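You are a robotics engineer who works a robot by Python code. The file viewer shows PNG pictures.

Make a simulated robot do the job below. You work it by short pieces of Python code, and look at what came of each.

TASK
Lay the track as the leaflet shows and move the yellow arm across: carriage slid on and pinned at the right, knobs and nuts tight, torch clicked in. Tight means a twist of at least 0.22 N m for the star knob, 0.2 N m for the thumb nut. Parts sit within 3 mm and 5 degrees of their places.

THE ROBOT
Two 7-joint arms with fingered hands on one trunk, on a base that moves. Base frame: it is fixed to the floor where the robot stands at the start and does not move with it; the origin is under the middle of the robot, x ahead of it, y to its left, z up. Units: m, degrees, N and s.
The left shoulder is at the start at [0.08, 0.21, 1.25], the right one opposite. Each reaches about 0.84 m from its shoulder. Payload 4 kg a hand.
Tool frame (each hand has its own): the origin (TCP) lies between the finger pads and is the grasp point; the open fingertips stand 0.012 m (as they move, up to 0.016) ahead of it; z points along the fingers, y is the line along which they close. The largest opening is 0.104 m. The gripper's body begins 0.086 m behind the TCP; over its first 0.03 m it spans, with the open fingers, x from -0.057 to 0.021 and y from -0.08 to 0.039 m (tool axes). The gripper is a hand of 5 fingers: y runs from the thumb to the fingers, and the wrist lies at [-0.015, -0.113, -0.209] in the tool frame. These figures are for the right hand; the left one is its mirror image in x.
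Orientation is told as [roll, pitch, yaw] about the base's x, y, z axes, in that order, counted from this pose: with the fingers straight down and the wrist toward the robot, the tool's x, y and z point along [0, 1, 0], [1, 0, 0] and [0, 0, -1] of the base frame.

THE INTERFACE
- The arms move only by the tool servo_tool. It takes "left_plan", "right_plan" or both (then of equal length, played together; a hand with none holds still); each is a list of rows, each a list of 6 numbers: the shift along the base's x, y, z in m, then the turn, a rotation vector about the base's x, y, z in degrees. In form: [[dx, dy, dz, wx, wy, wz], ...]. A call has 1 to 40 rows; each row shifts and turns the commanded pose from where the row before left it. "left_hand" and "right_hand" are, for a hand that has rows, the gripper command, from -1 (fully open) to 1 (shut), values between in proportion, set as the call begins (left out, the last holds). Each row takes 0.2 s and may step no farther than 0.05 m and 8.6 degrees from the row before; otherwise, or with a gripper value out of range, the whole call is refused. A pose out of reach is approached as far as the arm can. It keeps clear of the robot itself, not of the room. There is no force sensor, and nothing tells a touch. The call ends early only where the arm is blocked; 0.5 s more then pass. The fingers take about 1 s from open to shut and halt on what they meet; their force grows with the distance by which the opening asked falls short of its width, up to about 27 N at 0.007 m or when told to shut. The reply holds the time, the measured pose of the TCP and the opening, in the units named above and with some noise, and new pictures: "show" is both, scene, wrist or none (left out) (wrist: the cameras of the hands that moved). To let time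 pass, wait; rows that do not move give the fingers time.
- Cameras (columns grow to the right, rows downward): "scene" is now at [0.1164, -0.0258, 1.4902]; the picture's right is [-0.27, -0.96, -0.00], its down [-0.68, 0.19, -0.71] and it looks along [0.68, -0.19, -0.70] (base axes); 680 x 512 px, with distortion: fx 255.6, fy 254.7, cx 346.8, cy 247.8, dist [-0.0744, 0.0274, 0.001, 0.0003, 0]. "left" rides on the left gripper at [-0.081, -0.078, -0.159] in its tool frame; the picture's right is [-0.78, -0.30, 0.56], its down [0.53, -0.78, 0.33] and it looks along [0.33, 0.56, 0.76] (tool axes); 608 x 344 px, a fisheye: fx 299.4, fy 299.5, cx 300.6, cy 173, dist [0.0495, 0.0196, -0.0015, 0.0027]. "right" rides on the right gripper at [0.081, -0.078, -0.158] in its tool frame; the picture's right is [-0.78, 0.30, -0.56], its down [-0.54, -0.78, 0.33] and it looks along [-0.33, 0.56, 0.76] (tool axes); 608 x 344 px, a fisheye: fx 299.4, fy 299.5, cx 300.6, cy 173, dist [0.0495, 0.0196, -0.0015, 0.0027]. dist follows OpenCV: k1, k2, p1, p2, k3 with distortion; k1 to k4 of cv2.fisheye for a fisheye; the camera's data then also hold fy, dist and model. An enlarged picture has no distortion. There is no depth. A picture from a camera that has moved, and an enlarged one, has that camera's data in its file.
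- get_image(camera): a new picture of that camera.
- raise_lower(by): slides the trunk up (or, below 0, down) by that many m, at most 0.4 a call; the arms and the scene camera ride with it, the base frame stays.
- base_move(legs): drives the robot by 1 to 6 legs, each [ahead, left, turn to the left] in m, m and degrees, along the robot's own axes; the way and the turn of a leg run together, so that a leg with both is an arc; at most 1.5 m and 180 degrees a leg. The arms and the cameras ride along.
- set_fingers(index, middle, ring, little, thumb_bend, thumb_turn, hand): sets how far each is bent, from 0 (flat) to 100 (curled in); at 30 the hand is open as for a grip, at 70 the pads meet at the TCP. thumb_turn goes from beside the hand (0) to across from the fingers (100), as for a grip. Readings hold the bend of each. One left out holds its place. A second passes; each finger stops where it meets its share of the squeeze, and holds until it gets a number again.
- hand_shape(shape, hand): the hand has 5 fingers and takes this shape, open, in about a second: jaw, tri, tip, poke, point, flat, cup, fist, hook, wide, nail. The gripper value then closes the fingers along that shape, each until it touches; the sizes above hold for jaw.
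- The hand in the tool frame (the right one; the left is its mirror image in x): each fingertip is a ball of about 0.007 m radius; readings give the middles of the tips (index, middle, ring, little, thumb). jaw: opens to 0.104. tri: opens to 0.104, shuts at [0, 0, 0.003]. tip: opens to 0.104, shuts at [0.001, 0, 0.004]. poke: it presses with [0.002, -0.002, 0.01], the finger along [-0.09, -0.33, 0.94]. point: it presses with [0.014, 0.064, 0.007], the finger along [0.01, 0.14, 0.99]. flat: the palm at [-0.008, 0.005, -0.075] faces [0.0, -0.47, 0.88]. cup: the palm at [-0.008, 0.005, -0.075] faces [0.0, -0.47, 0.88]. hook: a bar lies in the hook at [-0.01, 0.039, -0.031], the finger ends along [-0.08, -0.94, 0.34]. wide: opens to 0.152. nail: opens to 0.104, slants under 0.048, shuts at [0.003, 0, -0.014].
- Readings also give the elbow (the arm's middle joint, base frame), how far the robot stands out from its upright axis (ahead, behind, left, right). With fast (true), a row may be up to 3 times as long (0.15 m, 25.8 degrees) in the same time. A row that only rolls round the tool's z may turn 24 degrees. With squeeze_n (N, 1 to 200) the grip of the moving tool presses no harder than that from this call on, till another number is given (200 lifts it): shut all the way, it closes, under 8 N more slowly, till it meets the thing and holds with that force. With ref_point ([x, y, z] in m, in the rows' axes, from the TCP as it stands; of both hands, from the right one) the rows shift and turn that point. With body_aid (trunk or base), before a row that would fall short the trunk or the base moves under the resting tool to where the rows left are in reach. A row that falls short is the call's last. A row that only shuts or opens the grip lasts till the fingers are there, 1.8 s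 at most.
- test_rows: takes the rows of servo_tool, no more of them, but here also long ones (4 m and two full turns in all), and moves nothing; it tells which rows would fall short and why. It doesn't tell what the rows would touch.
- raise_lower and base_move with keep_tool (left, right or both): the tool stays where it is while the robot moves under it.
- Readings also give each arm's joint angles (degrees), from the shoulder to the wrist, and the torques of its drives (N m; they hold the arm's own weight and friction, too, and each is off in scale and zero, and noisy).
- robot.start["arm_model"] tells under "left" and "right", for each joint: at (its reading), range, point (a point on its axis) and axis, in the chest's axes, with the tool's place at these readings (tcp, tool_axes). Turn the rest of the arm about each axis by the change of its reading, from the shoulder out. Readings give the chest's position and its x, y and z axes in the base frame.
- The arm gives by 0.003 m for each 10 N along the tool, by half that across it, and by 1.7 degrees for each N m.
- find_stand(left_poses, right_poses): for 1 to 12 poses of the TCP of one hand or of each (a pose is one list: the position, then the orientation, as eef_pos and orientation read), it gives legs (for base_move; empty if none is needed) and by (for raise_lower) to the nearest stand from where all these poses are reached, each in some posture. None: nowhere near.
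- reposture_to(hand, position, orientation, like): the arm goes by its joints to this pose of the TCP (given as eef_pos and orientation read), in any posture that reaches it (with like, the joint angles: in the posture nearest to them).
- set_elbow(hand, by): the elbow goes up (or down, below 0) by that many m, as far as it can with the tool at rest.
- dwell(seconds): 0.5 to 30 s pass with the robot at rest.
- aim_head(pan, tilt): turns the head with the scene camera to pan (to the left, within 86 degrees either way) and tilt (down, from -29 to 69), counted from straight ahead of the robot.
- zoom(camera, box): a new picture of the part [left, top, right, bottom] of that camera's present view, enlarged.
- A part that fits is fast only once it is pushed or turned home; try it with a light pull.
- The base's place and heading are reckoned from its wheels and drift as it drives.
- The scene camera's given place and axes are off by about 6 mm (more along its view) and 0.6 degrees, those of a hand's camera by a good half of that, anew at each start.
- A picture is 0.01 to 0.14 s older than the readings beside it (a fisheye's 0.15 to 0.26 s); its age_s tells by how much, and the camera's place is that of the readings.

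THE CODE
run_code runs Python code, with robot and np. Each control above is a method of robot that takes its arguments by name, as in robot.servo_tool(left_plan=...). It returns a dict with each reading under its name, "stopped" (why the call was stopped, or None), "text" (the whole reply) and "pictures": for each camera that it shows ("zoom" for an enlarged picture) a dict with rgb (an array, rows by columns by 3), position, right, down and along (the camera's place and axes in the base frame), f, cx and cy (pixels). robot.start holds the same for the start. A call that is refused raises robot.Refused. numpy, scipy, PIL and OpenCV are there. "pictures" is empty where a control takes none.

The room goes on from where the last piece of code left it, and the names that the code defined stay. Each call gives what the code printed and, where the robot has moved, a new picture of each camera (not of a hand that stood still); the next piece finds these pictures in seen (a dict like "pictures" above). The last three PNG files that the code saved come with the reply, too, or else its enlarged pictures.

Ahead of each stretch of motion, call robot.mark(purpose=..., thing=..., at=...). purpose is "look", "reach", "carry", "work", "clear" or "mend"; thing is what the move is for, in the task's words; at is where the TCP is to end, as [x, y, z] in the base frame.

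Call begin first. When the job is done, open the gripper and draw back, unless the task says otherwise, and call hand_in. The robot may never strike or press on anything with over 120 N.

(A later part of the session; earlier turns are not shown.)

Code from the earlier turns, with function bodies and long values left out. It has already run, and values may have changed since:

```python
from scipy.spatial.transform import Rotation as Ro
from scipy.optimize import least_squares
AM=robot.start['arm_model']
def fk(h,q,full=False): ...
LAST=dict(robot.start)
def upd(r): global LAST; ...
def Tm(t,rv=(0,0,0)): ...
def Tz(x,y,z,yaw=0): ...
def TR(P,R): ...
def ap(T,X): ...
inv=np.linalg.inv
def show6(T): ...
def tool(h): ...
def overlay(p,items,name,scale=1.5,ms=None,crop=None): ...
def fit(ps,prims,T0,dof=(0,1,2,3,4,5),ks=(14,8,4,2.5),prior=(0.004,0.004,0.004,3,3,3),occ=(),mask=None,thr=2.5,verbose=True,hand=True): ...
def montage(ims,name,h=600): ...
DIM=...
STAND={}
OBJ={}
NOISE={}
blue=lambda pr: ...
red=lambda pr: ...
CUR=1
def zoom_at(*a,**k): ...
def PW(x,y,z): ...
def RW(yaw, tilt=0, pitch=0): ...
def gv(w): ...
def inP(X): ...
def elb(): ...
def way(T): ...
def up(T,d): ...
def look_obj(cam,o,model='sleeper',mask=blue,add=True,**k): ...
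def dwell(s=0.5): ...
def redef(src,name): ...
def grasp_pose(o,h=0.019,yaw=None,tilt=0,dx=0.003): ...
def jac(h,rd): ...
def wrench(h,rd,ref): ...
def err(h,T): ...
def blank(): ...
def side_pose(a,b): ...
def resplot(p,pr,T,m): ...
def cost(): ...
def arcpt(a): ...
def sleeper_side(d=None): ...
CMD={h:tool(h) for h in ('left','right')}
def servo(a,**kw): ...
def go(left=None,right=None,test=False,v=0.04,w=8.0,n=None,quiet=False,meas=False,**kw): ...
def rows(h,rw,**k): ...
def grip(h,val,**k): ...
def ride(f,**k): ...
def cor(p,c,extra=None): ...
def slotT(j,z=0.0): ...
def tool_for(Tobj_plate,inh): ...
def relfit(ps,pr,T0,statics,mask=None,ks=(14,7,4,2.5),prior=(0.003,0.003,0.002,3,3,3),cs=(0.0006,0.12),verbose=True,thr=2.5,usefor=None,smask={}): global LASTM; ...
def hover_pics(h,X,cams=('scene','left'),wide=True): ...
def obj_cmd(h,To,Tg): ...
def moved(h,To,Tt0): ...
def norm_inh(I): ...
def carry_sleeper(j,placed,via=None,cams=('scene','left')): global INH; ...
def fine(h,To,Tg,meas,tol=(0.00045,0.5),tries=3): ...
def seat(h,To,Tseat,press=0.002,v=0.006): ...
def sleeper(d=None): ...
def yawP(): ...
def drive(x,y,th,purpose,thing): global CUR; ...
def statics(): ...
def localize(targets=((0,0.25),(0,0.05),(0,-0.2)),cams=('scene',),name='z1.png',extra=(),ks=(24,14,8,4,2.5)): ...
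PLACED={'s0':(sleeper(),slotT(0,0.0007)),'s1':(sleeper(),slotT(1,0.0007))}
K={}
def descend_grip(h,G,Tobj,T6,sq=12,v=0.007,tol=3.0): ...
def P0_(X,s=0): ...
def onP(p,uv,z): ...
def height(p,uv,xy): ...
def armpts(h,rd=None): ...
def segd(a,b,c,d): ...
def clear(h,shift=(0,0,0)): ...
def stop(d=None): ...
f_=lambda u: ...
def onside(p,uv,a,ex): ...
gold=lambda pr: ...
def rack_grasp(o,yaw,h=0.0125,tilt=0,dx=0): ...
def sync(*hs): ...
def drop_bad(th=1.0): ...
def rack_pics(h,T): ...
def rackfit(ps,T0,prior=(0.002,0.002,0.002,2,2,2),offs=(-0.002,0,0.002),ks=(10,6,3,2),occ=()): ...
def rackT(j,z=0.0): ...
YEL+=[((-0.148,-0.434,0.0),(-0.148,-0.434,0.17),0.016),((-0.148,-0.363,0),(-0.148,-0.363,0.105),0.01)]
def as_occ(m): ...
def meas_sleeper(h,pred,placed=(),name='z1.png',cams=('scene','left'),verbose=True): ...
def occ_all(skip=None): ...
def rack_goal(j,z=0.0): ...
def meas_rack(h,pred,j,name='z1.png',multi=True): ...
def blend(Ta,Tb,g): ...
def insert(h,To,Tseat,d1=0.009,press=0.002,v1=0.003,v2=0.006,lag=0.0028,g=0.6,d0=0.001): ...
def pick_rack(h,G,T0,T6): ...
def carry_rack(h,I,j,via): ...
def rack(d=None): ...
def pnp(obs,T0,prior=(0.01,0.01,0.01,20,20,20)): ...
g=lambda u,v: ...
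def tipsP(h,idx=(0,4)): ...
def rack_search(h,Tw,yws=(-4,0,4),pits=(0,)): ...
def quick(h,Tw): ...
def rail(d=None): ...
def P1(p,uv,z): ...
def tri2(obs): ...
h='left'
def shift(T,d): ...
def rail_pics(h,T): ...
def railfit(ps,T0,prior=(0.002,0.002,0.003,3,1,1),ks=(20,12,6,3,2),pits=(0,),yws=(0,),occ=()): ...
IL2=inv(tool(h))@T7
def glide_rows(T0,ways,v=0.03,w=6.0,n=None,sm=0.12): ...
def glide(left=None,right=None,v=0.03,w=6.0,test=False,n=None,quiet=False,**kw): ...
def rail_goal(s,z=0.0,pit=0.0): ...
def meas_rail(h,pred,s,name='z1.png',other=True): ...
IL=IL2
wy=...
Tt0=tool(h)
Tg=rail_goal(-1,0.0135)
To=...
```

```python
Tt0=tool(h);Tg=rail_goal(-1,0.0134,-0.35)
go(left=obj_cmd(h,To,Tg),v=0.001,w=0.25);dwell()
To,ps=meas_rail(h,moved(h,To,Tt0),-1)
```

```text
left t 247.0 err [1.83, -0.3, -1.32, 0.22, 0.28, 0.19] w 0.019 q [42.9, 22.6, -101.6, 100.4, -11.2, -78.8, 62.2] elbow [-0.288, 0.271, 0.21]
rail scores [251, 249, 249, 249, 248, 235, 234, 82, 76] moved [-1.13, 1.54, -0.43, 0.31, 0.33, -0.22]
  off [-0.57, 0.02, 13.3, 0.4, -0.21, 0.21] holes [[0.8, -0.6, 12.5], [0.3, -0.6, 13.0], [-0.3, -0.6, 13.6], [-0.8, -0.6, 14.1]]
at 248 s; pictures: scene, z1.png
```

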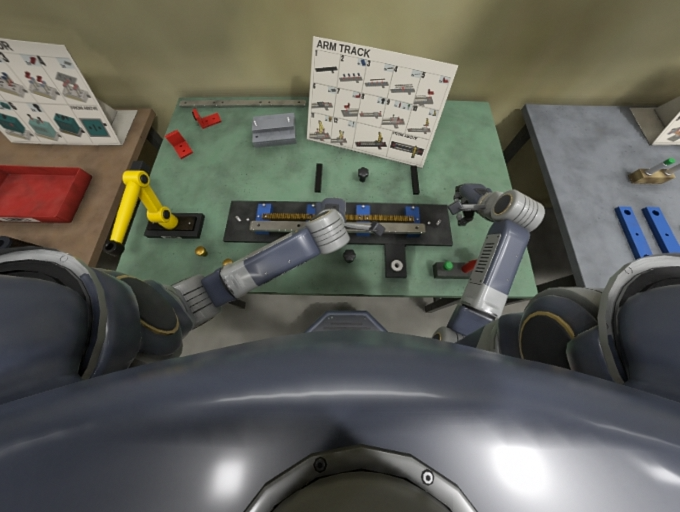

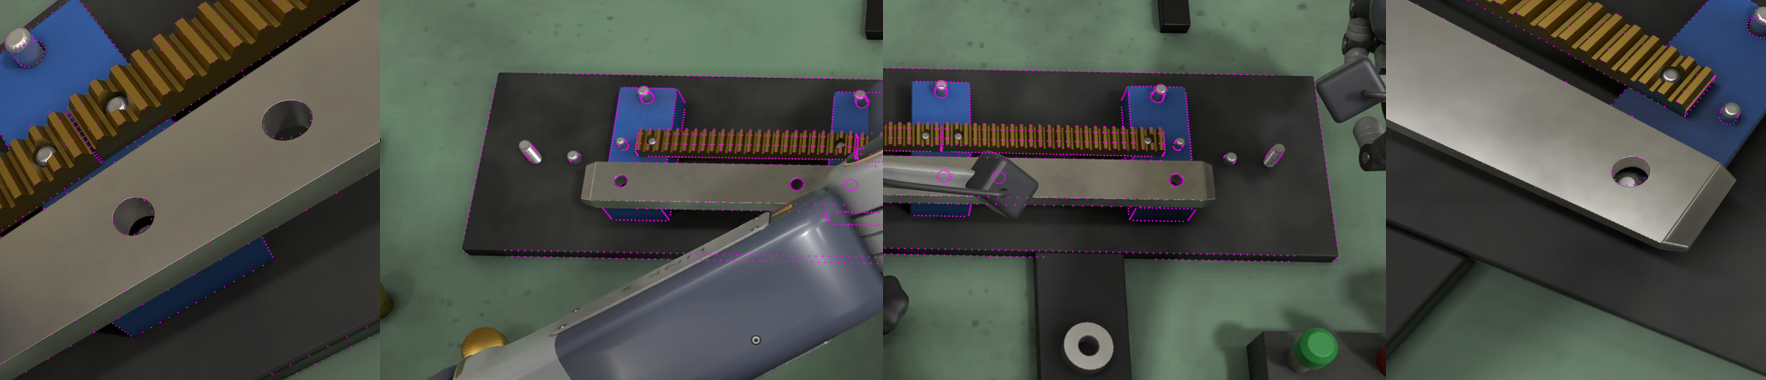

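```python
Tt0=tool(h);ref=LAST
Tg=blend(To,rail_goal(-1,0.0133,-0.2),0.6);Tg[2,3]=To[2,3]-0.001
Ta=obj_cmd(h,To,Tg)
go(left=[Ta,up(Ta,-0.007)],v=0.0016,w=0.25);dwell();print(wrench(h,LAST,ref)[0].round(1))
To,ps=meas_rail(h,moved(h,To,Tt0),-1)
```

```text
left t 249.2 err [0.69, 0.01, -0.62, 0.33, 0.02, 0.02] w 0.019 q [44.3, 22.6, -103.6, 99.3, -12.0, -76.9, 63.0] elbow [-0.291, 0.275, 0.212]
[ 1.9 -2.8 -0.4]
rail scores [240, 236, 235, 222, 222, 221, 220, 194, 145] moved [0.06, -2.06, -2.12, -0.66, -0.01, 0.34]
  off [-0.03, -0.44, 4.15, 0.86, 0.03, -0.16] holes [[-0.2, -0.0, 4.3], [0.2, -0.0, 4.2], [0.6, -0.0, 4.1], [1.1, -0.0, 4.0]]
at 250 s; pictures: scene, left, z1.png
```

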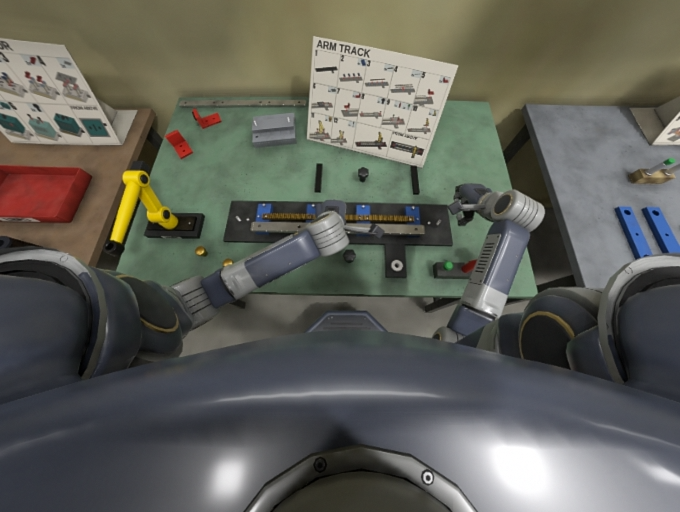

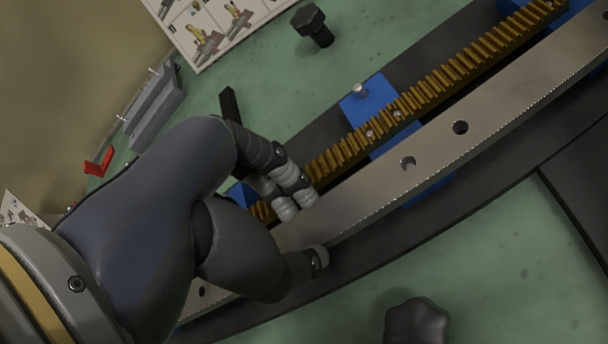

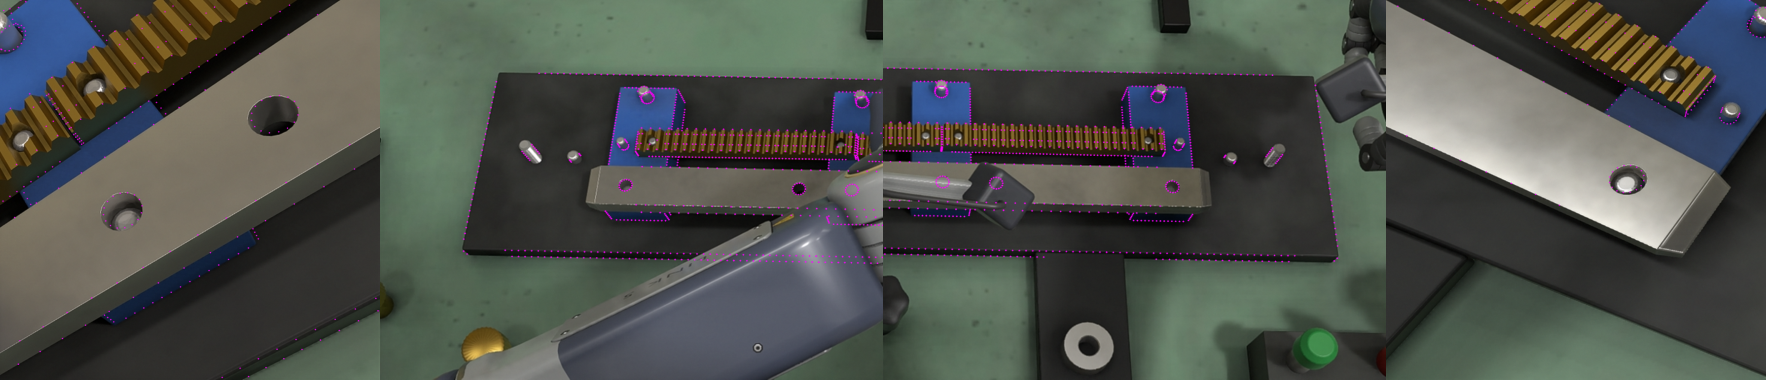

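```python
Tt0=tool(h)
go(left=up(CMD[h],-0.006),v=0.002);dwell();print(wrench(h,LAST,ref)[0].round(1))
To,ps=meas_rail(h,moved(h,To,Tt0),-1)
```

```text
left t 250.6 err [0.07, -1.26, 2.48, 0.33, -0.08, -0.18] w 0.0192 q [45.1, 22.6, -104.6, 98.9, -12.4, -76.1, 63.5] elbow [-0.294, 0.274, 0.213]
[-2.3 -1.7  6.3]
rail scores [255, 254, 254, 254, 254, 211, 206, 184, 184] moved [0.51, 0.38, 0.84, -1.69, -0.49, 0.51]
  off [-0.55, 0.63, 1.81, 0.03, -0.39, 0.03] holes [[-0.5, -0.5, 0.3], [-0.6, -0.6, 1.3], [-0.7, -0.6, 2.3], [-0.8, -0.6, 3.3]]
at 251 s; pictures: scene, left, z1.png
```

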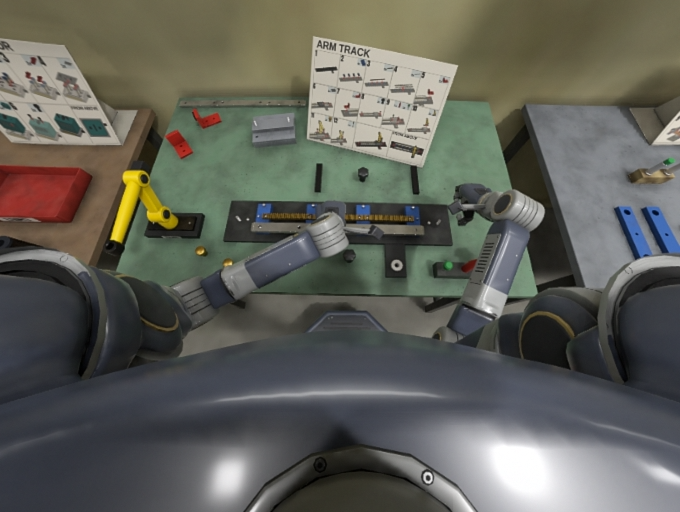

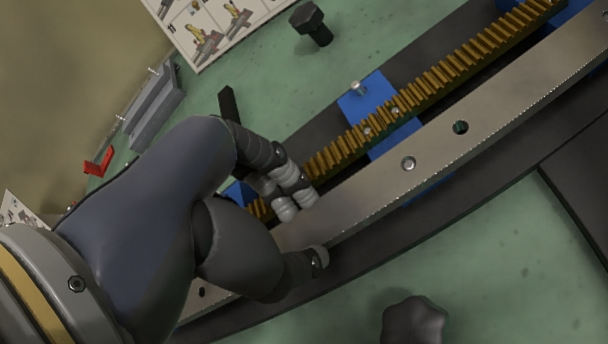

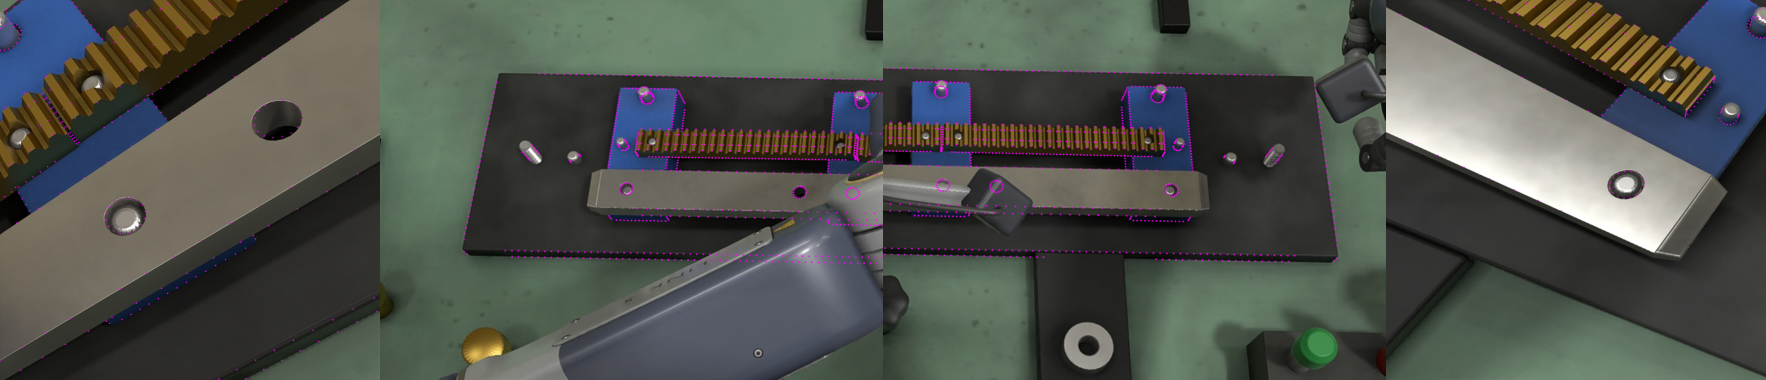

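```python
robot.mark(purpose='clear',thing='rail',at=list(up(tool(h),0.04)[:3,3]))
d=STAND[CUR][:3,:3]@np.array([-0.001,0,0.0005])
rows(h,[list(d),list(d),[0,0,0],[0,0,0]],left_hand=gv(0.034))
print(LAST['left_width'],tipsP(h,(0,1,4)).round(4))
go(left=up(CMD[h],0.035),v=0.015);dwell()
To,ps=meas_rail(h,rail_goal(-1,0.0005),-1)
```

```text
0.0353 [[-0.0172 -0.0089  0.0314]
 [-0.0187  0.0087  0.0327]
 [-0.0668 -0.0006  0.032 ]]
left t 253.9 err [2.16, 0.36, -0.42, 0.33, 0.12, -0.08] w 0.0358 q [42.1, 22.8, -99.6, 104.1, -10.7, -82.0, 60.0] elbow [-0.287, 0.274, 0.213]
rail scores [244, 243, 241, 241, 239, 227, 227, 216, 97] moved [1.02, 0.59, -0.05, 0.19, -0.9, 0.43]
  off [-0.02, 0.52, -0.06, 0.33, -0.02, -0.01] holes [[-0.6, -0.0, -0.1], [-0.5, -0.0, -0.1], [-0.5, -0.0, -0.0], [-0.5, -0.0, 0.0]]
at 254 s; pictures: scene, left, z1.png
```

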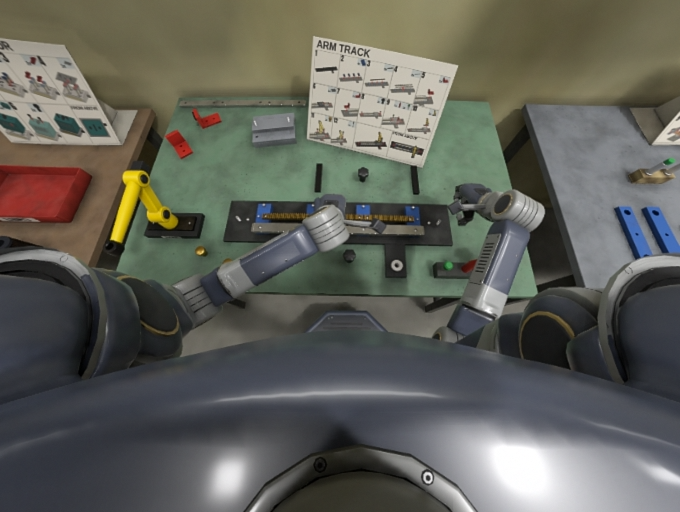

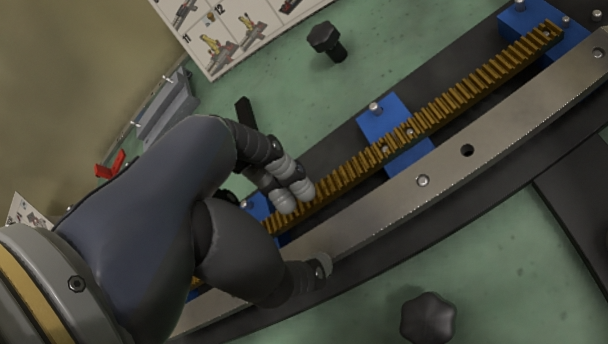

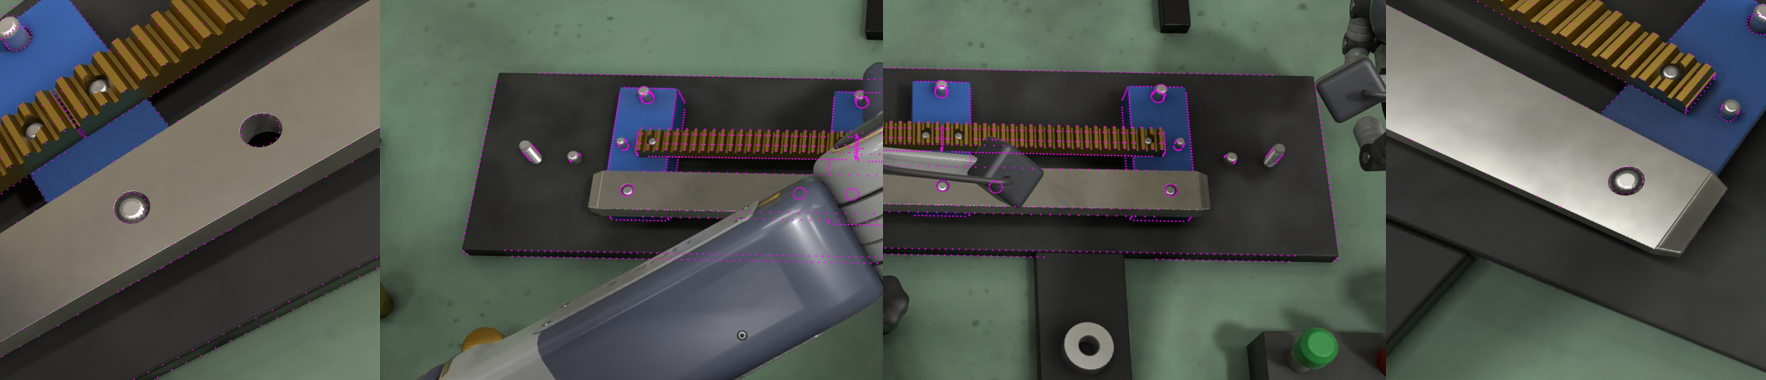

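```python
PLACED['l0']=(rail(),rail_goal(-1))
am=robot.start['arm_model']
print({k:(v if k not in('left','right') else '...') for k,v in am.items()})
for h_ in('left','right'): print(h_,am[h_])
print(YEL)
print({k:v for k,v in LAST.items() if k not in('text','pictures')})
blank()
```

```text
{'left': '...', 'right': '...'}
left {'at': [-23.53, 80.85, -16.91, 66.56, -1.67, -114.24, 30.12], 'range': [[-107.0, 107.0], [-66.0, 124.0], [-147.0, 147.0], [2.0, 147.0], [-164.0, 164.0], [-115.0, 115.0], [-172.0, 172.0]], 'point': [[0.0767, 0.2121, 0.07], [0.0768, 0.212, 0.0], [0.1583, 0.1765, -0.0141], [0.3481, 0.1002, -0.0658], [0.3681, 0.061, 0.0219], [0.4455, -0.032, 0.1861], [0.4879, -0.0321, 0.1304]], 'axis': [[-0.0025, 0.0016, 1.0], [-0.3992, -0.9169, 0.0004], [-0.9056, 0.3944, 0.1562], [-0.4237, -0.8592, -0.2869], [-0.3795, 0.456, -0.805], [-0.3996, -0.8656, -0.3019], [-0.6051, 0.0016, 0.7962]], 'slides': [False, False, False, False, False, False, False], 'tcp': [0.5598, -0.0474, -0.0226], 'tool_axes': [[0.0, 1.0, -0.0021], [1.0, 0.0, 0.0041], [0.0041, -0.0021, -1.0]]}
right {'at': [73.46, 59.35, -32.43, 117.41, 63.53, -115.39, 9.46], 'range': [[-107.0, 107.0], [-66.0, 124.0], [-147.0, 147.0], [2.0, 147.0], [-164.0, 164.0], [-115.0, 115.0], [-172.0, 172.0]], 'point': [[0.0767, -0.2079, 0.0706], [0.0768, -0.208, 0.0006], [0.099, -0.2823, -0.0451], [0.138, -0.4505, -0.1663], [0.171, -0.4191, -0.0795], [0.2629, -0.3884, 0.1001], [0.3052, -0.3885, 0.0443]], 'axis': [[0.0025, -0.0016, -1.0], [-0.9586, -0.2847, -0.002], [0.2462, -0.8255, -0.5078], [-0.7324, -0.5016, 0.4603], [0.4502, 0.1504, 0.8802], [0.1308, -0.9862, 0.1016], [0.605, -0.0018, -0.7962]], 'slides': [False, False, False, False, False, False, False], 'tcp': [0.3772, -0.3738, -0.1087], 'tool_axes': [[0.0001, 1.0, -0.0022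], [1.0, 0.0, 0.004], [0.004, -0.0022, -1.0]]}
[((-0.165, 0.505, 0.17), (0.045, 0.505, 0.19), 0.022), ((0.06, 0.505, 0.195), (-0.025, 0.505, 0.06), 0.028), ((-0.148, -0.434, 0.0), (-0.148, -0.434, 0.17), 0.016), ((-0.148, -0.363, 0), (-0.148, -0.363, 0.105), 0.01)]
{'stopped': None, 't': 254.4, 'left_eef_pos': [0.6647, -0.5111, 0.9317], 'left_orientation': [1.9, -0.4, -19.4], 'left_width': 0.0358, 'left_shape': 'tri', 'left_bend': [57.0, 57.0, 95.0, 97.0, 55.0, 100.0], 'left_fingertips': [[-0.0086, 0.024, 0.0037], [0.0091, 0.0235, 0.0042], [0.025, -0.0077, -0.0552], [0.0365, -0.0079, -0.062], [-0.0012, -0.0259, 0.0031]], 'left_joint angles': [42.1, 22.8, -99.6, 104.1, -10.7, -82.0, 60.0], 'left_joint torques': [0.5, 3.83, 2.03, 6.58, -0.87, 0.39, -0.18], 'left_elbow': [0.5163, -0.1727, 1.0753], 'right_eef_pos': [0.5938, -0.8412, 0.9361], 'right_orientation': [0.3, 0.3, -18.8], 'right_width': 0.0279, 'right_shape': 'nail', 'right_bend': [71.0, 93.0, 95.0, 96.0, 50.0, 100.0], 'right_fingertips': [[0.0027, 0.02, -0.0141], [-0.0088, -0.0037, -0.0467], [-0.0249, -0.0068, -0.0564], [-0.0356, -0.0075, -0.0622], [0.002, -0.0224, -0.0149]], 'right_joint angles': [0.7, 0.3, 23.5, 104.7, 14.9, -71.3, -24.2], 'right_joint torques': [-0.18, 3.74, -0.61, 6.6, 0.62, 0.57, 0.14], 'right_elbow': [0.2691, -0.6259, 1.05], 'trunk travel left (down, up)': [-0.725, 0.115], 'robot x, y, heading': [0.2703, -0.4162, -18.5], 'stands out': [0.501, 0.27, 0.374, 0.367], 'chest position': [0.2738, -0.4168, 1.3496], 'chest axes': [[0.9495, -0.3137, -0.0017], [0.3137, 0.9495, 0.0003], [0.0015, -0.0008, 1.0]], 'head pan, tilt': [0.1, 68.7]}
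at 254 s; pictures: z0.png
```

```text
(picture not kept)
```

```python
def TP(x,y,z,yaw=0,tilt=0,pitch=0): return TR(PW(x,y,z),RW(yaw,tilt,pitch))
def chestT(st):
    bx,by,th,cz=st;return Tz(bx,by,cz-STAND[CUR][2,3],th)
def ik(h,Tp,st,q0=None,qref=None):
    Tc=inv(chestT(st))@Tp;rg=np.array(AM[h]['range']);q0=np.array(q0 if q0 is not None else [30,30,-70 if h=='left' else 20,80,0,-60,10.]);qr=q0 if qref is None else np.array(qref)
    def f(q):
        P,R=fk(h,q);return np.r_[(P-Tc[:3,3])*1000,np.degrees(Ro.from_matrix(R@Tc[:3,:3].T).as_rotvec())*3,(q-qr)*0.004]
    s=least_squares(f,np.clip(q0,rg[:,0]+4,rg[:,1]-4),bounds=(rg[:,0]+3,rg[:,1]-3));P,R,pts=fk(h,s.x,True)
    pp=[ap(chestT(st),p) for p in pts];wr=ap(Tp,[0.015 if h=='left' else -0.015,-0.113,-0.209])
    return s.x,np.abs(s.fun[:6]).max(),pp[3],np.linalg.norm(wr-pp[1])
def PP(x,y,z,yaw=0,tilt=0,pitch=0): return inv(STAND[CUR])@TP(x,y,z,yaw,tilt,pitch)
poses={'frail':PP(0.5116,0.393,0),'mid':PP(0.2,0.38,0.09),'goal':PP(0.038,0,0.033),'T1':PP(0.408,0.53,0.03,-61.6),'T1g':PP(0,-0.256,0.042,-90),'car':PP(0.355,0.24,0.02,4),'carg':PP(0,0.33,0.05),'carg2':PP(0,-0.1,0.05),'T2':PP(0.315,0.59,0.03,37.8),'T2g':PP(0,0.256,0.042,-90)}
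for st in ((-0.255,0.21,-35,1.35),(-0.27,0.17,-35,1.33),(-0.26,0.16,-45,1.35)):
    print(st);q=None
    for k,T in poses.items():
        q,e,el,d=ik('left',T,st,q);print('  ',k,q.round(0).tolist(),round(e,1),'elbow',el.round(2).tolist(),'d',round(d,3))
blank()
```

```text
(-0.255, 0.21, -35, 1.35)
   frail [60.0, 44.0, -45.0, 40.0, 27.0, -40.0, 5.0] 0.0 elbow [0.1, 0.43, 0.26] d 0.55
   mid [68.0, -20.0, -10.0, 123.0, 12.0, -69.0, -25.0] 0.0 elbow [-0.18, 0.28, 0.21] d 0.252
   goal [65.0, -39.0, -84.0, 87.0, -73.0, -67.0, 67.0] 0.0 elbow [-0.25, 0.26, 0.26] d 0.407
   T1 [70.0, 55.0, -4.0, 19.0, 41.0, -81.0, -103.0] 0.0 elbow [0.12, 0.48, 0.3] d 0.585
   T1g [-37.0, 44.0, -20.0, 43.0, 17.0, -48.0, -6.0] 0.0 elbow [-0.0, 0.16, 0.26] d 0.544
   car [3.0, 9.0, 18.0, 85.0, -16.0, -59.0, 21.0] 0.0 elbow [-0.05, 0.32, 0.19] d 0.416
   carg [-62.0, -63.0, -12.0, 127.0, -47.0, -80.0, 119.0] 0.0 elbow [-0.03, 0.61, 0.37] d 0.233
   carg2 [-58.0, 29.0, -5.0, 65.0, -35.0, -98.0, 93.0] 0.0 elbow [-0.08, 0.21, 0.22] d 0.484
   T2 [-59.0, -53.0, 76.0, 82.0, 20.0, -51.0, 60.0] 0.0 elbow [-0.07, 0.58, 0.31] d 0.426
   T2g [-46.0, -63.0, 24.0, 123.0, 56.0, -36.0, -54.0] 0.0 elbow [-0.12, 0.61, 0.37] d 0.254
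(-0.27, 0.17, -35, 1.33)
   frail [61.0, 48.0, -42.0, 36.0, 33.0, -41.0, -4.0] 0.0 elbow [0.1, 0.4, 0.26] d 0.56
   mid [77.0, -11.0, -11.0, 121.0, 16.0, -78.0, -31.0] 0.0 elbow [-0.15, 0.25, 0.18] d 0.26
   goal [56.0, -34.0, -79.0, 98.0, -65.0, -71.0, 61.0] 0.0 elbow [-0.25, 0.26, 0.22] d 0.364
   T1 [72.0, 65.0, 1.0, 5.0, 36.0, -77.0, -109.0] 4.9 elbow [0.13, 0.46, 0.32] d 0.609
   T1g [-31.0, 36.0, -22.0, 59.0, 17.0, -56.0, -7.0] 0.0 elbow [-0.01, 0.15, 0.22] d 0.503
   car [12.0, 11.0, 17.0, 87.0, -10.0, -61.0, 12.0] 0.0 elbow [-0.05, 0.28, 0.17] d 0.408
   carg [71.0, -63.0, 16.0, 130.0, 52.0, -49.0, -69.0] 0.0 elbow [-0.3, 0.13, 0.35] d 0.216
   carg2 [75.0, -52.0, -90.0, 79.0, -87.0, -66.0, 69.0] 0.0 elbow [-0.28, 0.16, 0.28] d 0.439
   T2 [104.0, 26.0, -46.0, 77.0, 9.0, -60.0, 15.0] 0.0 elbow [-0.06, 0.41, 0.19] d 0.445
   T2g [66.0, -32.0, 2.0, 123.0, 34.0, -110.0, -117.0] 0.0 elbow [-0.24, 0.21, 0.23] d 0.249
(-0.26, 0.16, -45, 1.35)
   frail [78.0, 44.0, -40.0, 38.0, 35.0, -40.0, -13.0] 0.0 elbow [0.1, 0.37, 0.26] d 0.555
   mid [95.0, -12.0, -5.0, 118.0, 25.0, -79.0, -45.0] 0.0 elbow [-0.11, 0.19, 0.2] d 0.275
   goal [49.0, -39.0, -62.0, 102.0, -67.0, -65.0, 66.0] 0.0 elbow [-0.25, 0.26, 0.26] d 0.345
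   T1 [87.0, 64.0, 4.0, 5.0, 32.0, -77.0, -114.0] 10.2 elbow [0.14, 0.43, 0.34] d 0.622
   T1g [-17.0, 26.0, -28.0, 70.0, 14.0, -57.0, -2.0] 0.0 elbow [0.01, 0.16, 0.21] d 0.469
   car [29.0, 4.0, 15.0, 91.0, -4.0, -57.0, 5.0] 0.0 elbow [-0.06, 0.25, 0.19] d 0.394
   carg [67.0, -63.0, 28.0, 123.0, 66.0, -46.0, -71.0] 0.0 elbow [-0.31, 0.14, 0.37] d 0.253
   carg2 [76.0, -63.0, -69.0, 85.0, 79.0, 51.0, -107.0] 0.0 elbow [-0.3, 0.13, 0.36] d 0.414
   T2 [104.0, 22.0, -19.0, 72.0, 9.0, -56.0, -3.0] 0.0 elbow [-0.01, 0.34, 0.2] d 0.461
   T2g [70.0, -32.0, 18.0, 119.0, 39.0, -111.0, -126.0] 0.0 elbow [-0.21, 0.17, 0.25] d 0.272
at 254 s; pictures: z0.png
```

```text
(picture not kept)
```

```python
def baseP():
    b=LAST['robot x, y, heading'];p=inP([b[0],b[1],0]);return p[0],p[1],b[2]-yawP()
def sweep(x,y,th,n=9):
    x0,y0,t0=baseP();out={}
    for h in('left','right'):
        pts=np.array(armpts(h));best={}
        for f in np.linspace(0,1,n):
            M=Tz(x0+f*(x-x0),y0+f*(y-y0),0,t0+f*(th-t0))@inv(Tz(x0,y0,0,t0));s,e,w,k,cm,t=ap(M,pts)
            for nm,a,b,r in (('upper',s,e,0.06),('fore',e,w,0.055),('hand',w,k,0.055),('cam',cm,cm,0.03),('tips',t,k,0.06)):
                best[nm]=min(best.get(nm,9),round(float(min(segd(a,b,c,d)-r-rr for c,d,rr in YEL)),3))
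        print(h,best,'tcp ends',t.round(3),'elbow',e.round(3))
A_=(-0.215,0.185,-15)
robot.mark(purpose='reach',thing='rail',at=list(PW(0.5116,0.393,0.0)))
glide(left=[TP(-0.01,0.03,0.11,2),TP(0.14,0.185,0.11,15)],v=0.04,left_hand=gv(0.04))
print(baseP());sweep(*A_)
blank()
```

```text
left 10 rows t 257.3 err [0.66, -0.83, -1.01, 0.05, -0.16, 0.12] w 0.0396 q [41.8, 43.0, -71.4, 83.5, 14.1, -71.2, 47.4] elbow [-0.227, 0.325, 0.264]
(np.float64(-0.4419664080416728), np.float64(-0.036276101925097726), np.float64(0.3169742918915368))
left {'upper': -0.008, 'fore': -0.003, 'hand': 0.244, 'cam': 0.357, 'tips': 0.243} tcp ends [0.405 0.244 0.109] elbow [0.088 0.476 0.264]
right {'upper': 0.199, 'fore': 0.072, 'hand': 0.066, 'cam': 0.143, 'tips': 0.081} tcp ends [ 0.133 -0.219  0.075] elbow [-0.205 -0.026  0.186]
at 257 s; pictures: scene, left, z0.png
```

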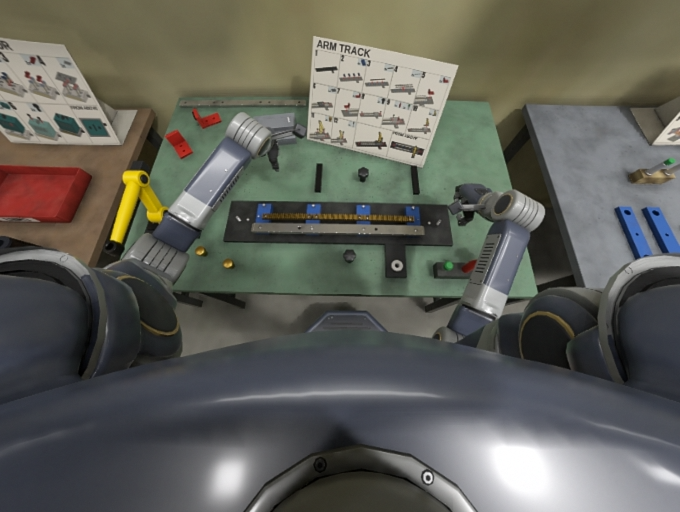

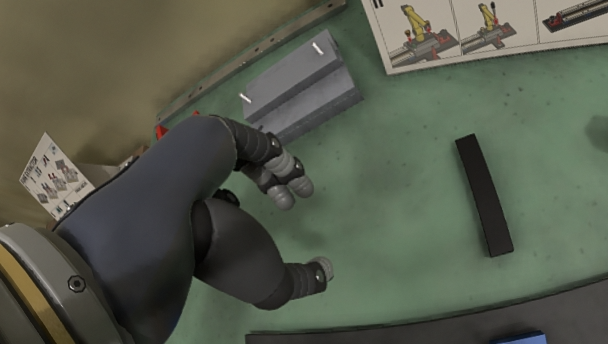

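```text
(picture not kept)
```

```python
r=upd(robot.set_elbow(hand='left',by=0.085));print(r['stopped'],r['left_joint angles'],err('left',CMD['left']))
sweep(*A_);sweep(-0.215,0.16,-15)
blank()
```

```text
None [44.4, 63.4, -96.5, 83.4, 29.3, -63.5, 68.1] [ 0.88 -0.86 -1.01  0.14 -0.14  0.12]
left {'upper': 0.074, 'fore': 0.079, 'hand': 0.244, 'cam': 0.357, 'tips': 0.243} tcp ends [0.405 0.244 0.109] elbow [0.143 0.516 0.356]
right {'upper': 0.199, 'fore': 0.073, 'hand': 0.067, 'cam': 0.143, 'tips': 0.081} tcp ends [ 0.133 -0.219  0.075] elbow [-0.205 -0.025  0.186]
left {'upper': 0.078, 'fore': 0.083, 'hand': 0.246, 'cam': 0.364, 'tips': 0.243} tcp ends [0.405 0.219 0.109] elbow [0.143 0.491 0.356]
right {'upper': 0.195, 'fore': 0.073, 'hand': 0.067, 'cam': 0.143, 'tips': 0.081} tcp ends [ 0.133 -0.244  0.075] elbow [-0.205 -0.05   0.186]
at 259 s; pictures: scene, z0.png
```

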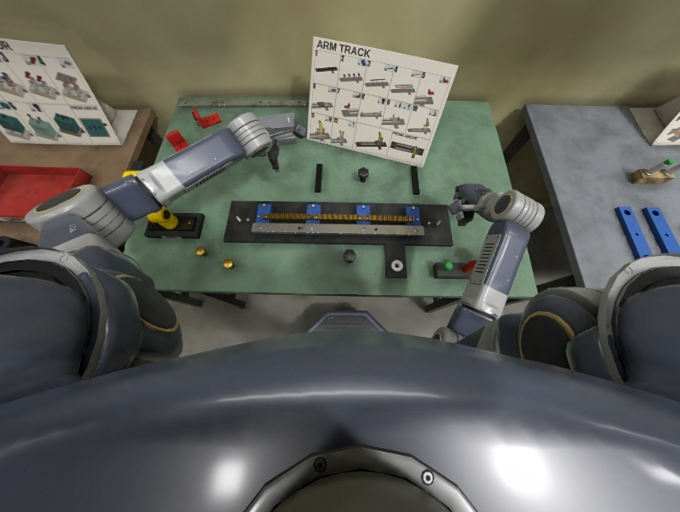

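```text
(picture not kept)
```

```python
drive(*A_,'reach','rail')
print(clear('left'),clear('right'))
ps=localize(targets=((0.0,0.28),(0.03,0.12),(0.0,-0.05)),cams=('scene',),extra=[zoom_at('right',PW(0.04,-0.08,0.0),minsz=1.5)])
```

```text
stopped None base [0.5603, -0.2744, -33.5] chest z 1.3491
{'upper': np.float64(0.092), 'fore': np.float64(0.097), 'hand': np.float64(0.272), 'cam': np.float64(0.381), 'tips': np.float64(0.351)} {'upper': np.float64(0.287), 'fore': np.float64(0.217), 'hand': np.float64(0.227), 'cam': np.float64(0.318), 'tips': np.float64(0.246)}
fit [('scene', 177, 0.19), ('scene', 228, 0.27), ('scene', 226, 0.24), ('right', 14, 1.5)] sd [0.02, 0.04, 0.01] moved [0.21, -0.78, 0.0, 0.0, 0.0, -0.21]
fit [('scene', 176, 0.11), ('scene', 227, 0.11), ('scene', 227, 0.11), ('right', 14, 0.7)] sd [0.03, 0.04, 0.11, 0.02, 0.02, 0.01] moved [0.25, 0.34, -0.94, -0.03, 0.0, -0.02]
base in plate frame [-0.2144  0.1915] -14.458223377642724
at 262 s; pictures: scene, right, left, z1.png
```

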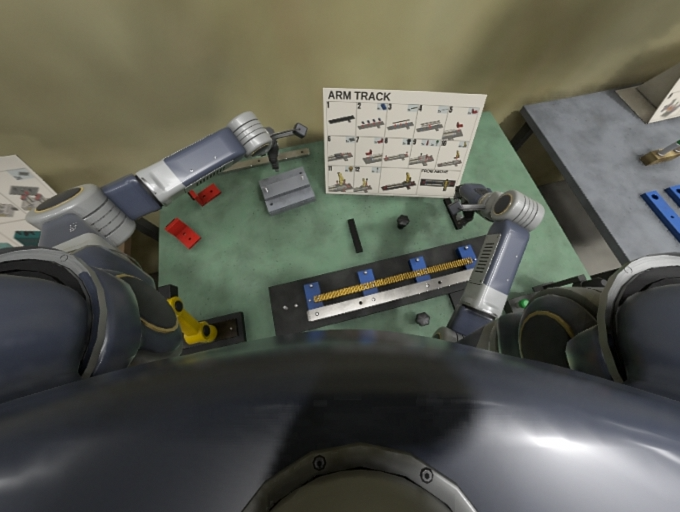

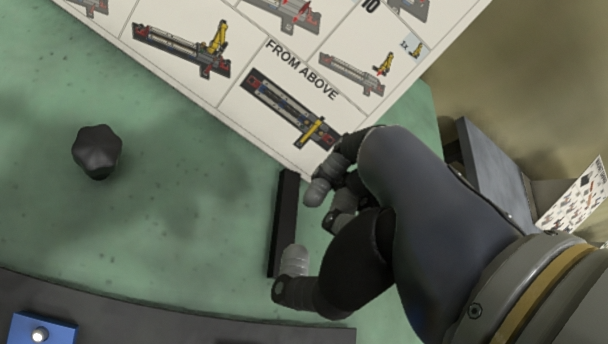

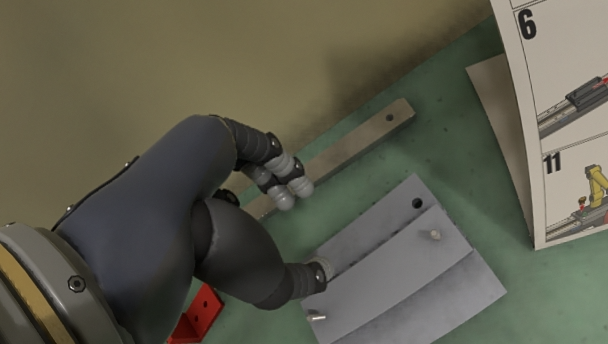

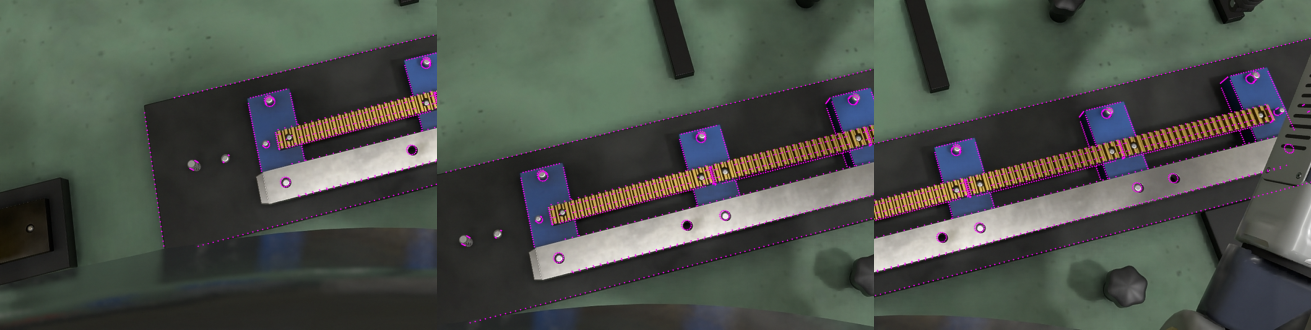

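```python
K['car_s5']=zoom_at('scene',PW(0.355,0.24,0.02));K['car_l5']=zoom_at('left',np.array([PW(0.3,0.17,0),PW(0.41,0.17,0),PW(0.3,0.31,0.02),PW(0.41,0.31,0.05)]))
K['stops_s5']=zoom_at('scene',PW(0.35,0.53,0.02));K['knob_r5']=zoom_at('right',PW(0.167,-0.076,0.015));K['knob_s5']=zoom_at('scene',PW(0.167,-0.076,0.015));K['knob2_s5']=zoom_at('scene',PW(-0.116,-0.036,0.015))
K['leaf_r5']=zoom_at('right',PW(0.275,-0.235,0.055),minsz=1.6)
for k,o in(('fr5',ap(OBJ['LF'],[-0.17,0,0])),): K[k]=zoom_at('left',PW(*o),minsz=2)
T=fit([K['fr5']],rail(),STAND[CUR]@OBJ['LF'],dof=(0,1,5),ks=(14,8,4,2.5));print(show6(inv(STAND[CUR])@T))
GL=grasp_pose('LF',h=0.0115,yaw=0,dx=0);HL=shift(GL,(-0.003,0,0.024))
robot.mark(purpose='reach',thing='rail',at=list(GL[:3,3]))
if glide(left=[TP(0.47,0.37,0.095),HL],v=0.03):
    dwell();print(clear('left'))
    T0=STAND[CUR]@OBJ['LF'];ps=rail_pics('left',T0)
    T6=railfit(ps,T0,prior=(0.003,0.003,0.002,1,0.3,0.5))
    ps[2]=zoom_at('scene',ap(T0,[0.0,0,0.02]))
    montage([overlay(q,[(rail(),T6)],None) for q in ps],'z1.png',480)
    print((ap(inv(T6),ap(tool('left'),np.array(LAST['left_fingertips'])))*1000).round(1)[[0,1,4]])
```

```text
fit [('left', 73, 0.09)] sd [0.11, 0.12, 0.04] moved [-1.41, -0.79, 0.0, 0.0, 0.0, 0.08]
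[512.4, 391.54, -10.77, -0.03, 0.01, 89.96]
left 11 rows t 265.4 err [-0.58, -1.04, -0.07, 0.02, -0.17, 0.07] w 0.0396 q [43.9, 61.7, -95.1, 44.1, 50.6, -33.0, 34.6] elbow [0.135, 0.519, 0.349]
{'upper': np.float64(0.084), 'fore': np.float64(0.089), 'hand': np.float64(0.266), 'cam': np.float64(0.359), 'tips': np.float64(0.392)}
rail scores [83] moved [-1.7, 0.13, -2.37, -0.67, 0.25, 0.09]
[[ -7.3 -24.4  33.5]
 [ 10.2 -24.   33.4]
 [  0.3  30.   35.4]]
at 266 s; pictures: scene, left, z1.png
```

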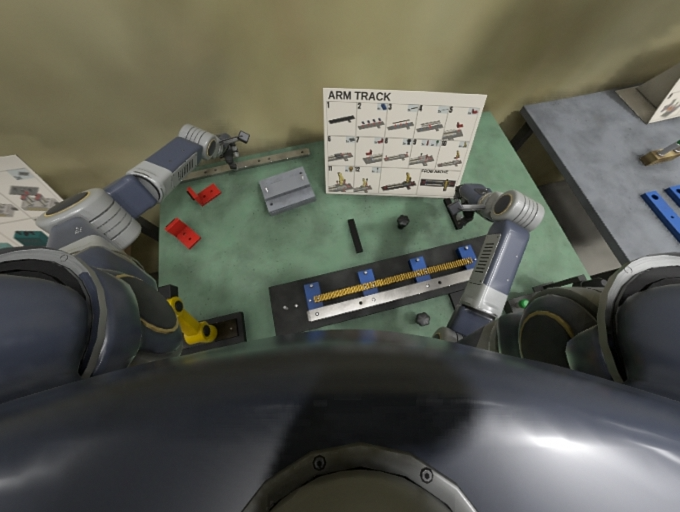

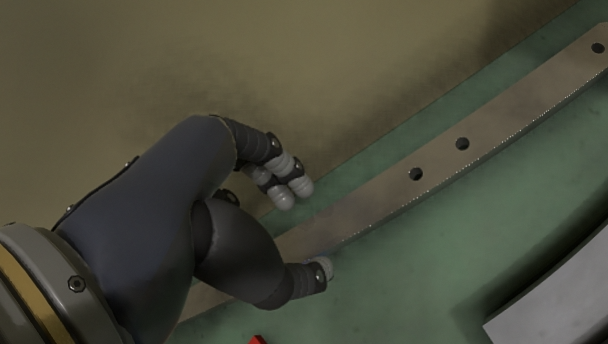

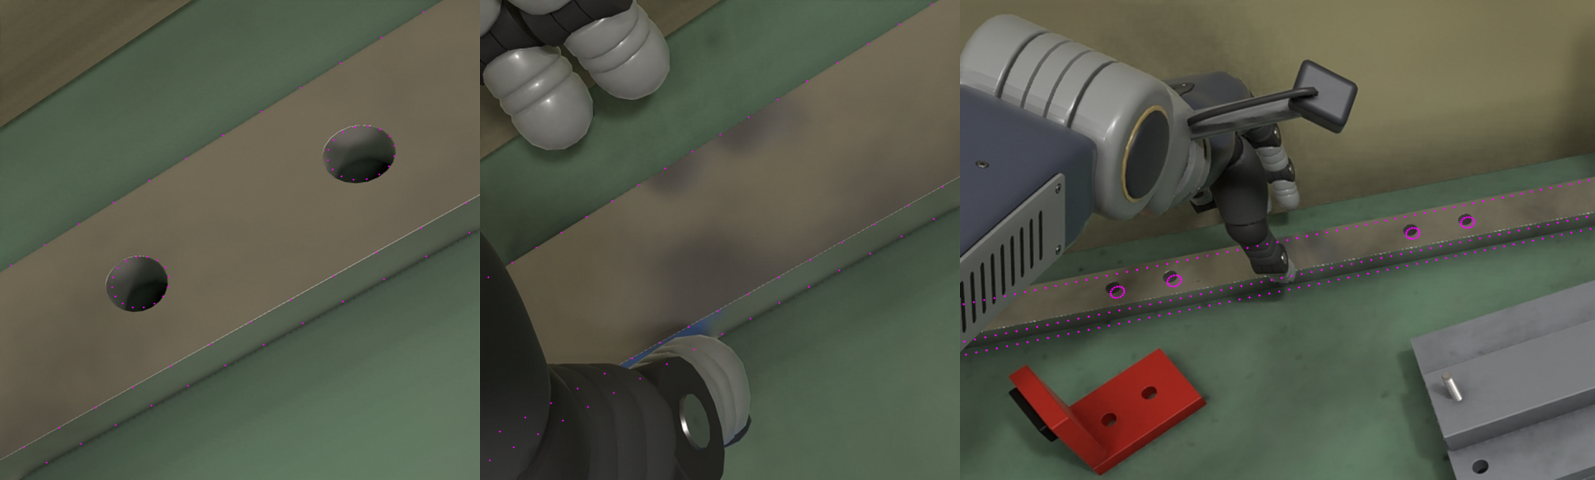

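```python
h='left';ref=LAST
Ta=shift(CMD[h],(0.0022,-0.0008,-0.008))
go(left=[Ta,up(Ta,-0.0190)],v=0.006);dwell()
ps=rail_pics('left',T6);T6b=railfit(ps,T6,prior=(0.002,0.002,0.002,1,0.3,0.5),ks=(10,6,3,2))
print((ap(inv(T6b),ap(tool('left'),np.array(LAST['left_fingertips'])))*1000).round(1)[[0,1,4]],wrench(h,LAST,ref)[0].round(1),err(h,CMD[h]))
blank()
```

```text
left t 267.4 err [0.99, -1.06, 2.82, 0.02, -0.27, 0.07] w 0.0398 q [40.5, 59.3, -93.9, 37.6, 51.9, -29.3, 31.7] elbow [0.139, 0.502, 0.337]
rail scores [80] moved [0.41, -0.35, 2.45, 1.5, -0.59, 0.29]
[[ -8.7 -27.3   7.6]
 [  7.2 -27.1   7.5]
 [ -0.9  27.1   7.8]] [-3.8  0.1  6.1] [ 1.12 -1.12  2.82  0.02 -0.27  0.07]
at 268 s; pictures: scene, left, z0.png
```

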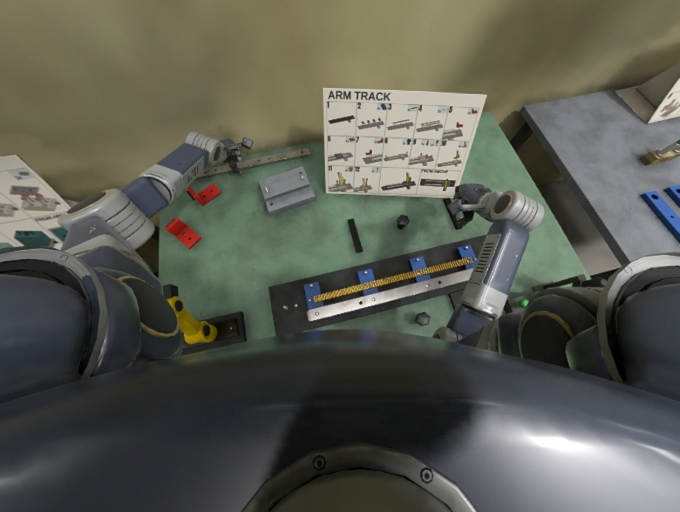

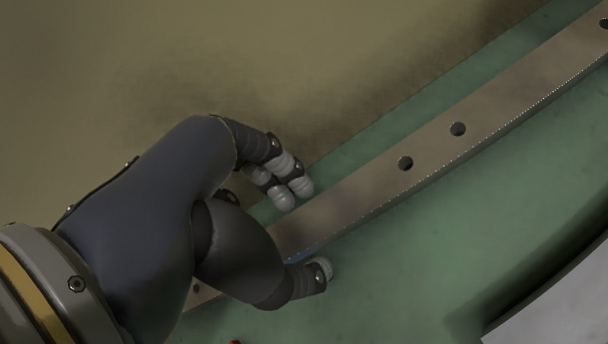

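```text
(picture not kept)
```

```python
r=rows(h,[[0,0,0.001]]+[[0,0,0]]*5,left_hand=1,squeeze_n=25);print(r['left_width'],r['left_bend']);dwell()
print(LAST['left_width'],LAST['left_bend'])
robot.mark(purpose='carry',thing='rail',at=list(PW(0.038,0,0.033)))
d=STAND[CUR][:3,:3]@np.array([-0.001,0,0.004])
rows(h,[[0,0,0.002],d,d,d,d]);dwell()
Tg=up(T6b,0.015);Tg=shift(Tg,(-0.004,0,0));ps=rail_pics(h,Tg)
T7=railfit(ps,Tg,pits=(-1.5,0,1.5));IL=inv(tool(h))@T7
print(show6(inv(STAND[CUR])@T7),(ap(inv(IL),LAST[h+'_fingertips'])*1000).round(1)[[0,1,4]].tolist(),LAST['left_width'])
ps.append(zoom_at('scene',ap(T7,[-0.15,0,0])))
montage([overlay(q,[(rail(),T7)],None) for q in (ps[0],ps[1],ps[3])],'z1.png',480)
```

```text
0.0215 [60.0, 61.0, 95.0, 97.0, 63.0, 100.0]
0.0197 [60.0, 61.0, 99.0, 100.0, 63.0, 100.0]
rail scores [90, 87, 53] moved [0.48, -0.48, -1.21, 0.09, 0.92, -0.87]
[508.26, 392.16, 3.1, 0.89, 0.61, 89.4] [[-10.6, -17.4, 9.5], [8.2, -18.3, 10.0], [-1.1, 19.0, 10.0]] 0.0197
at 272 s; pictures: scene, left, z1.png
```

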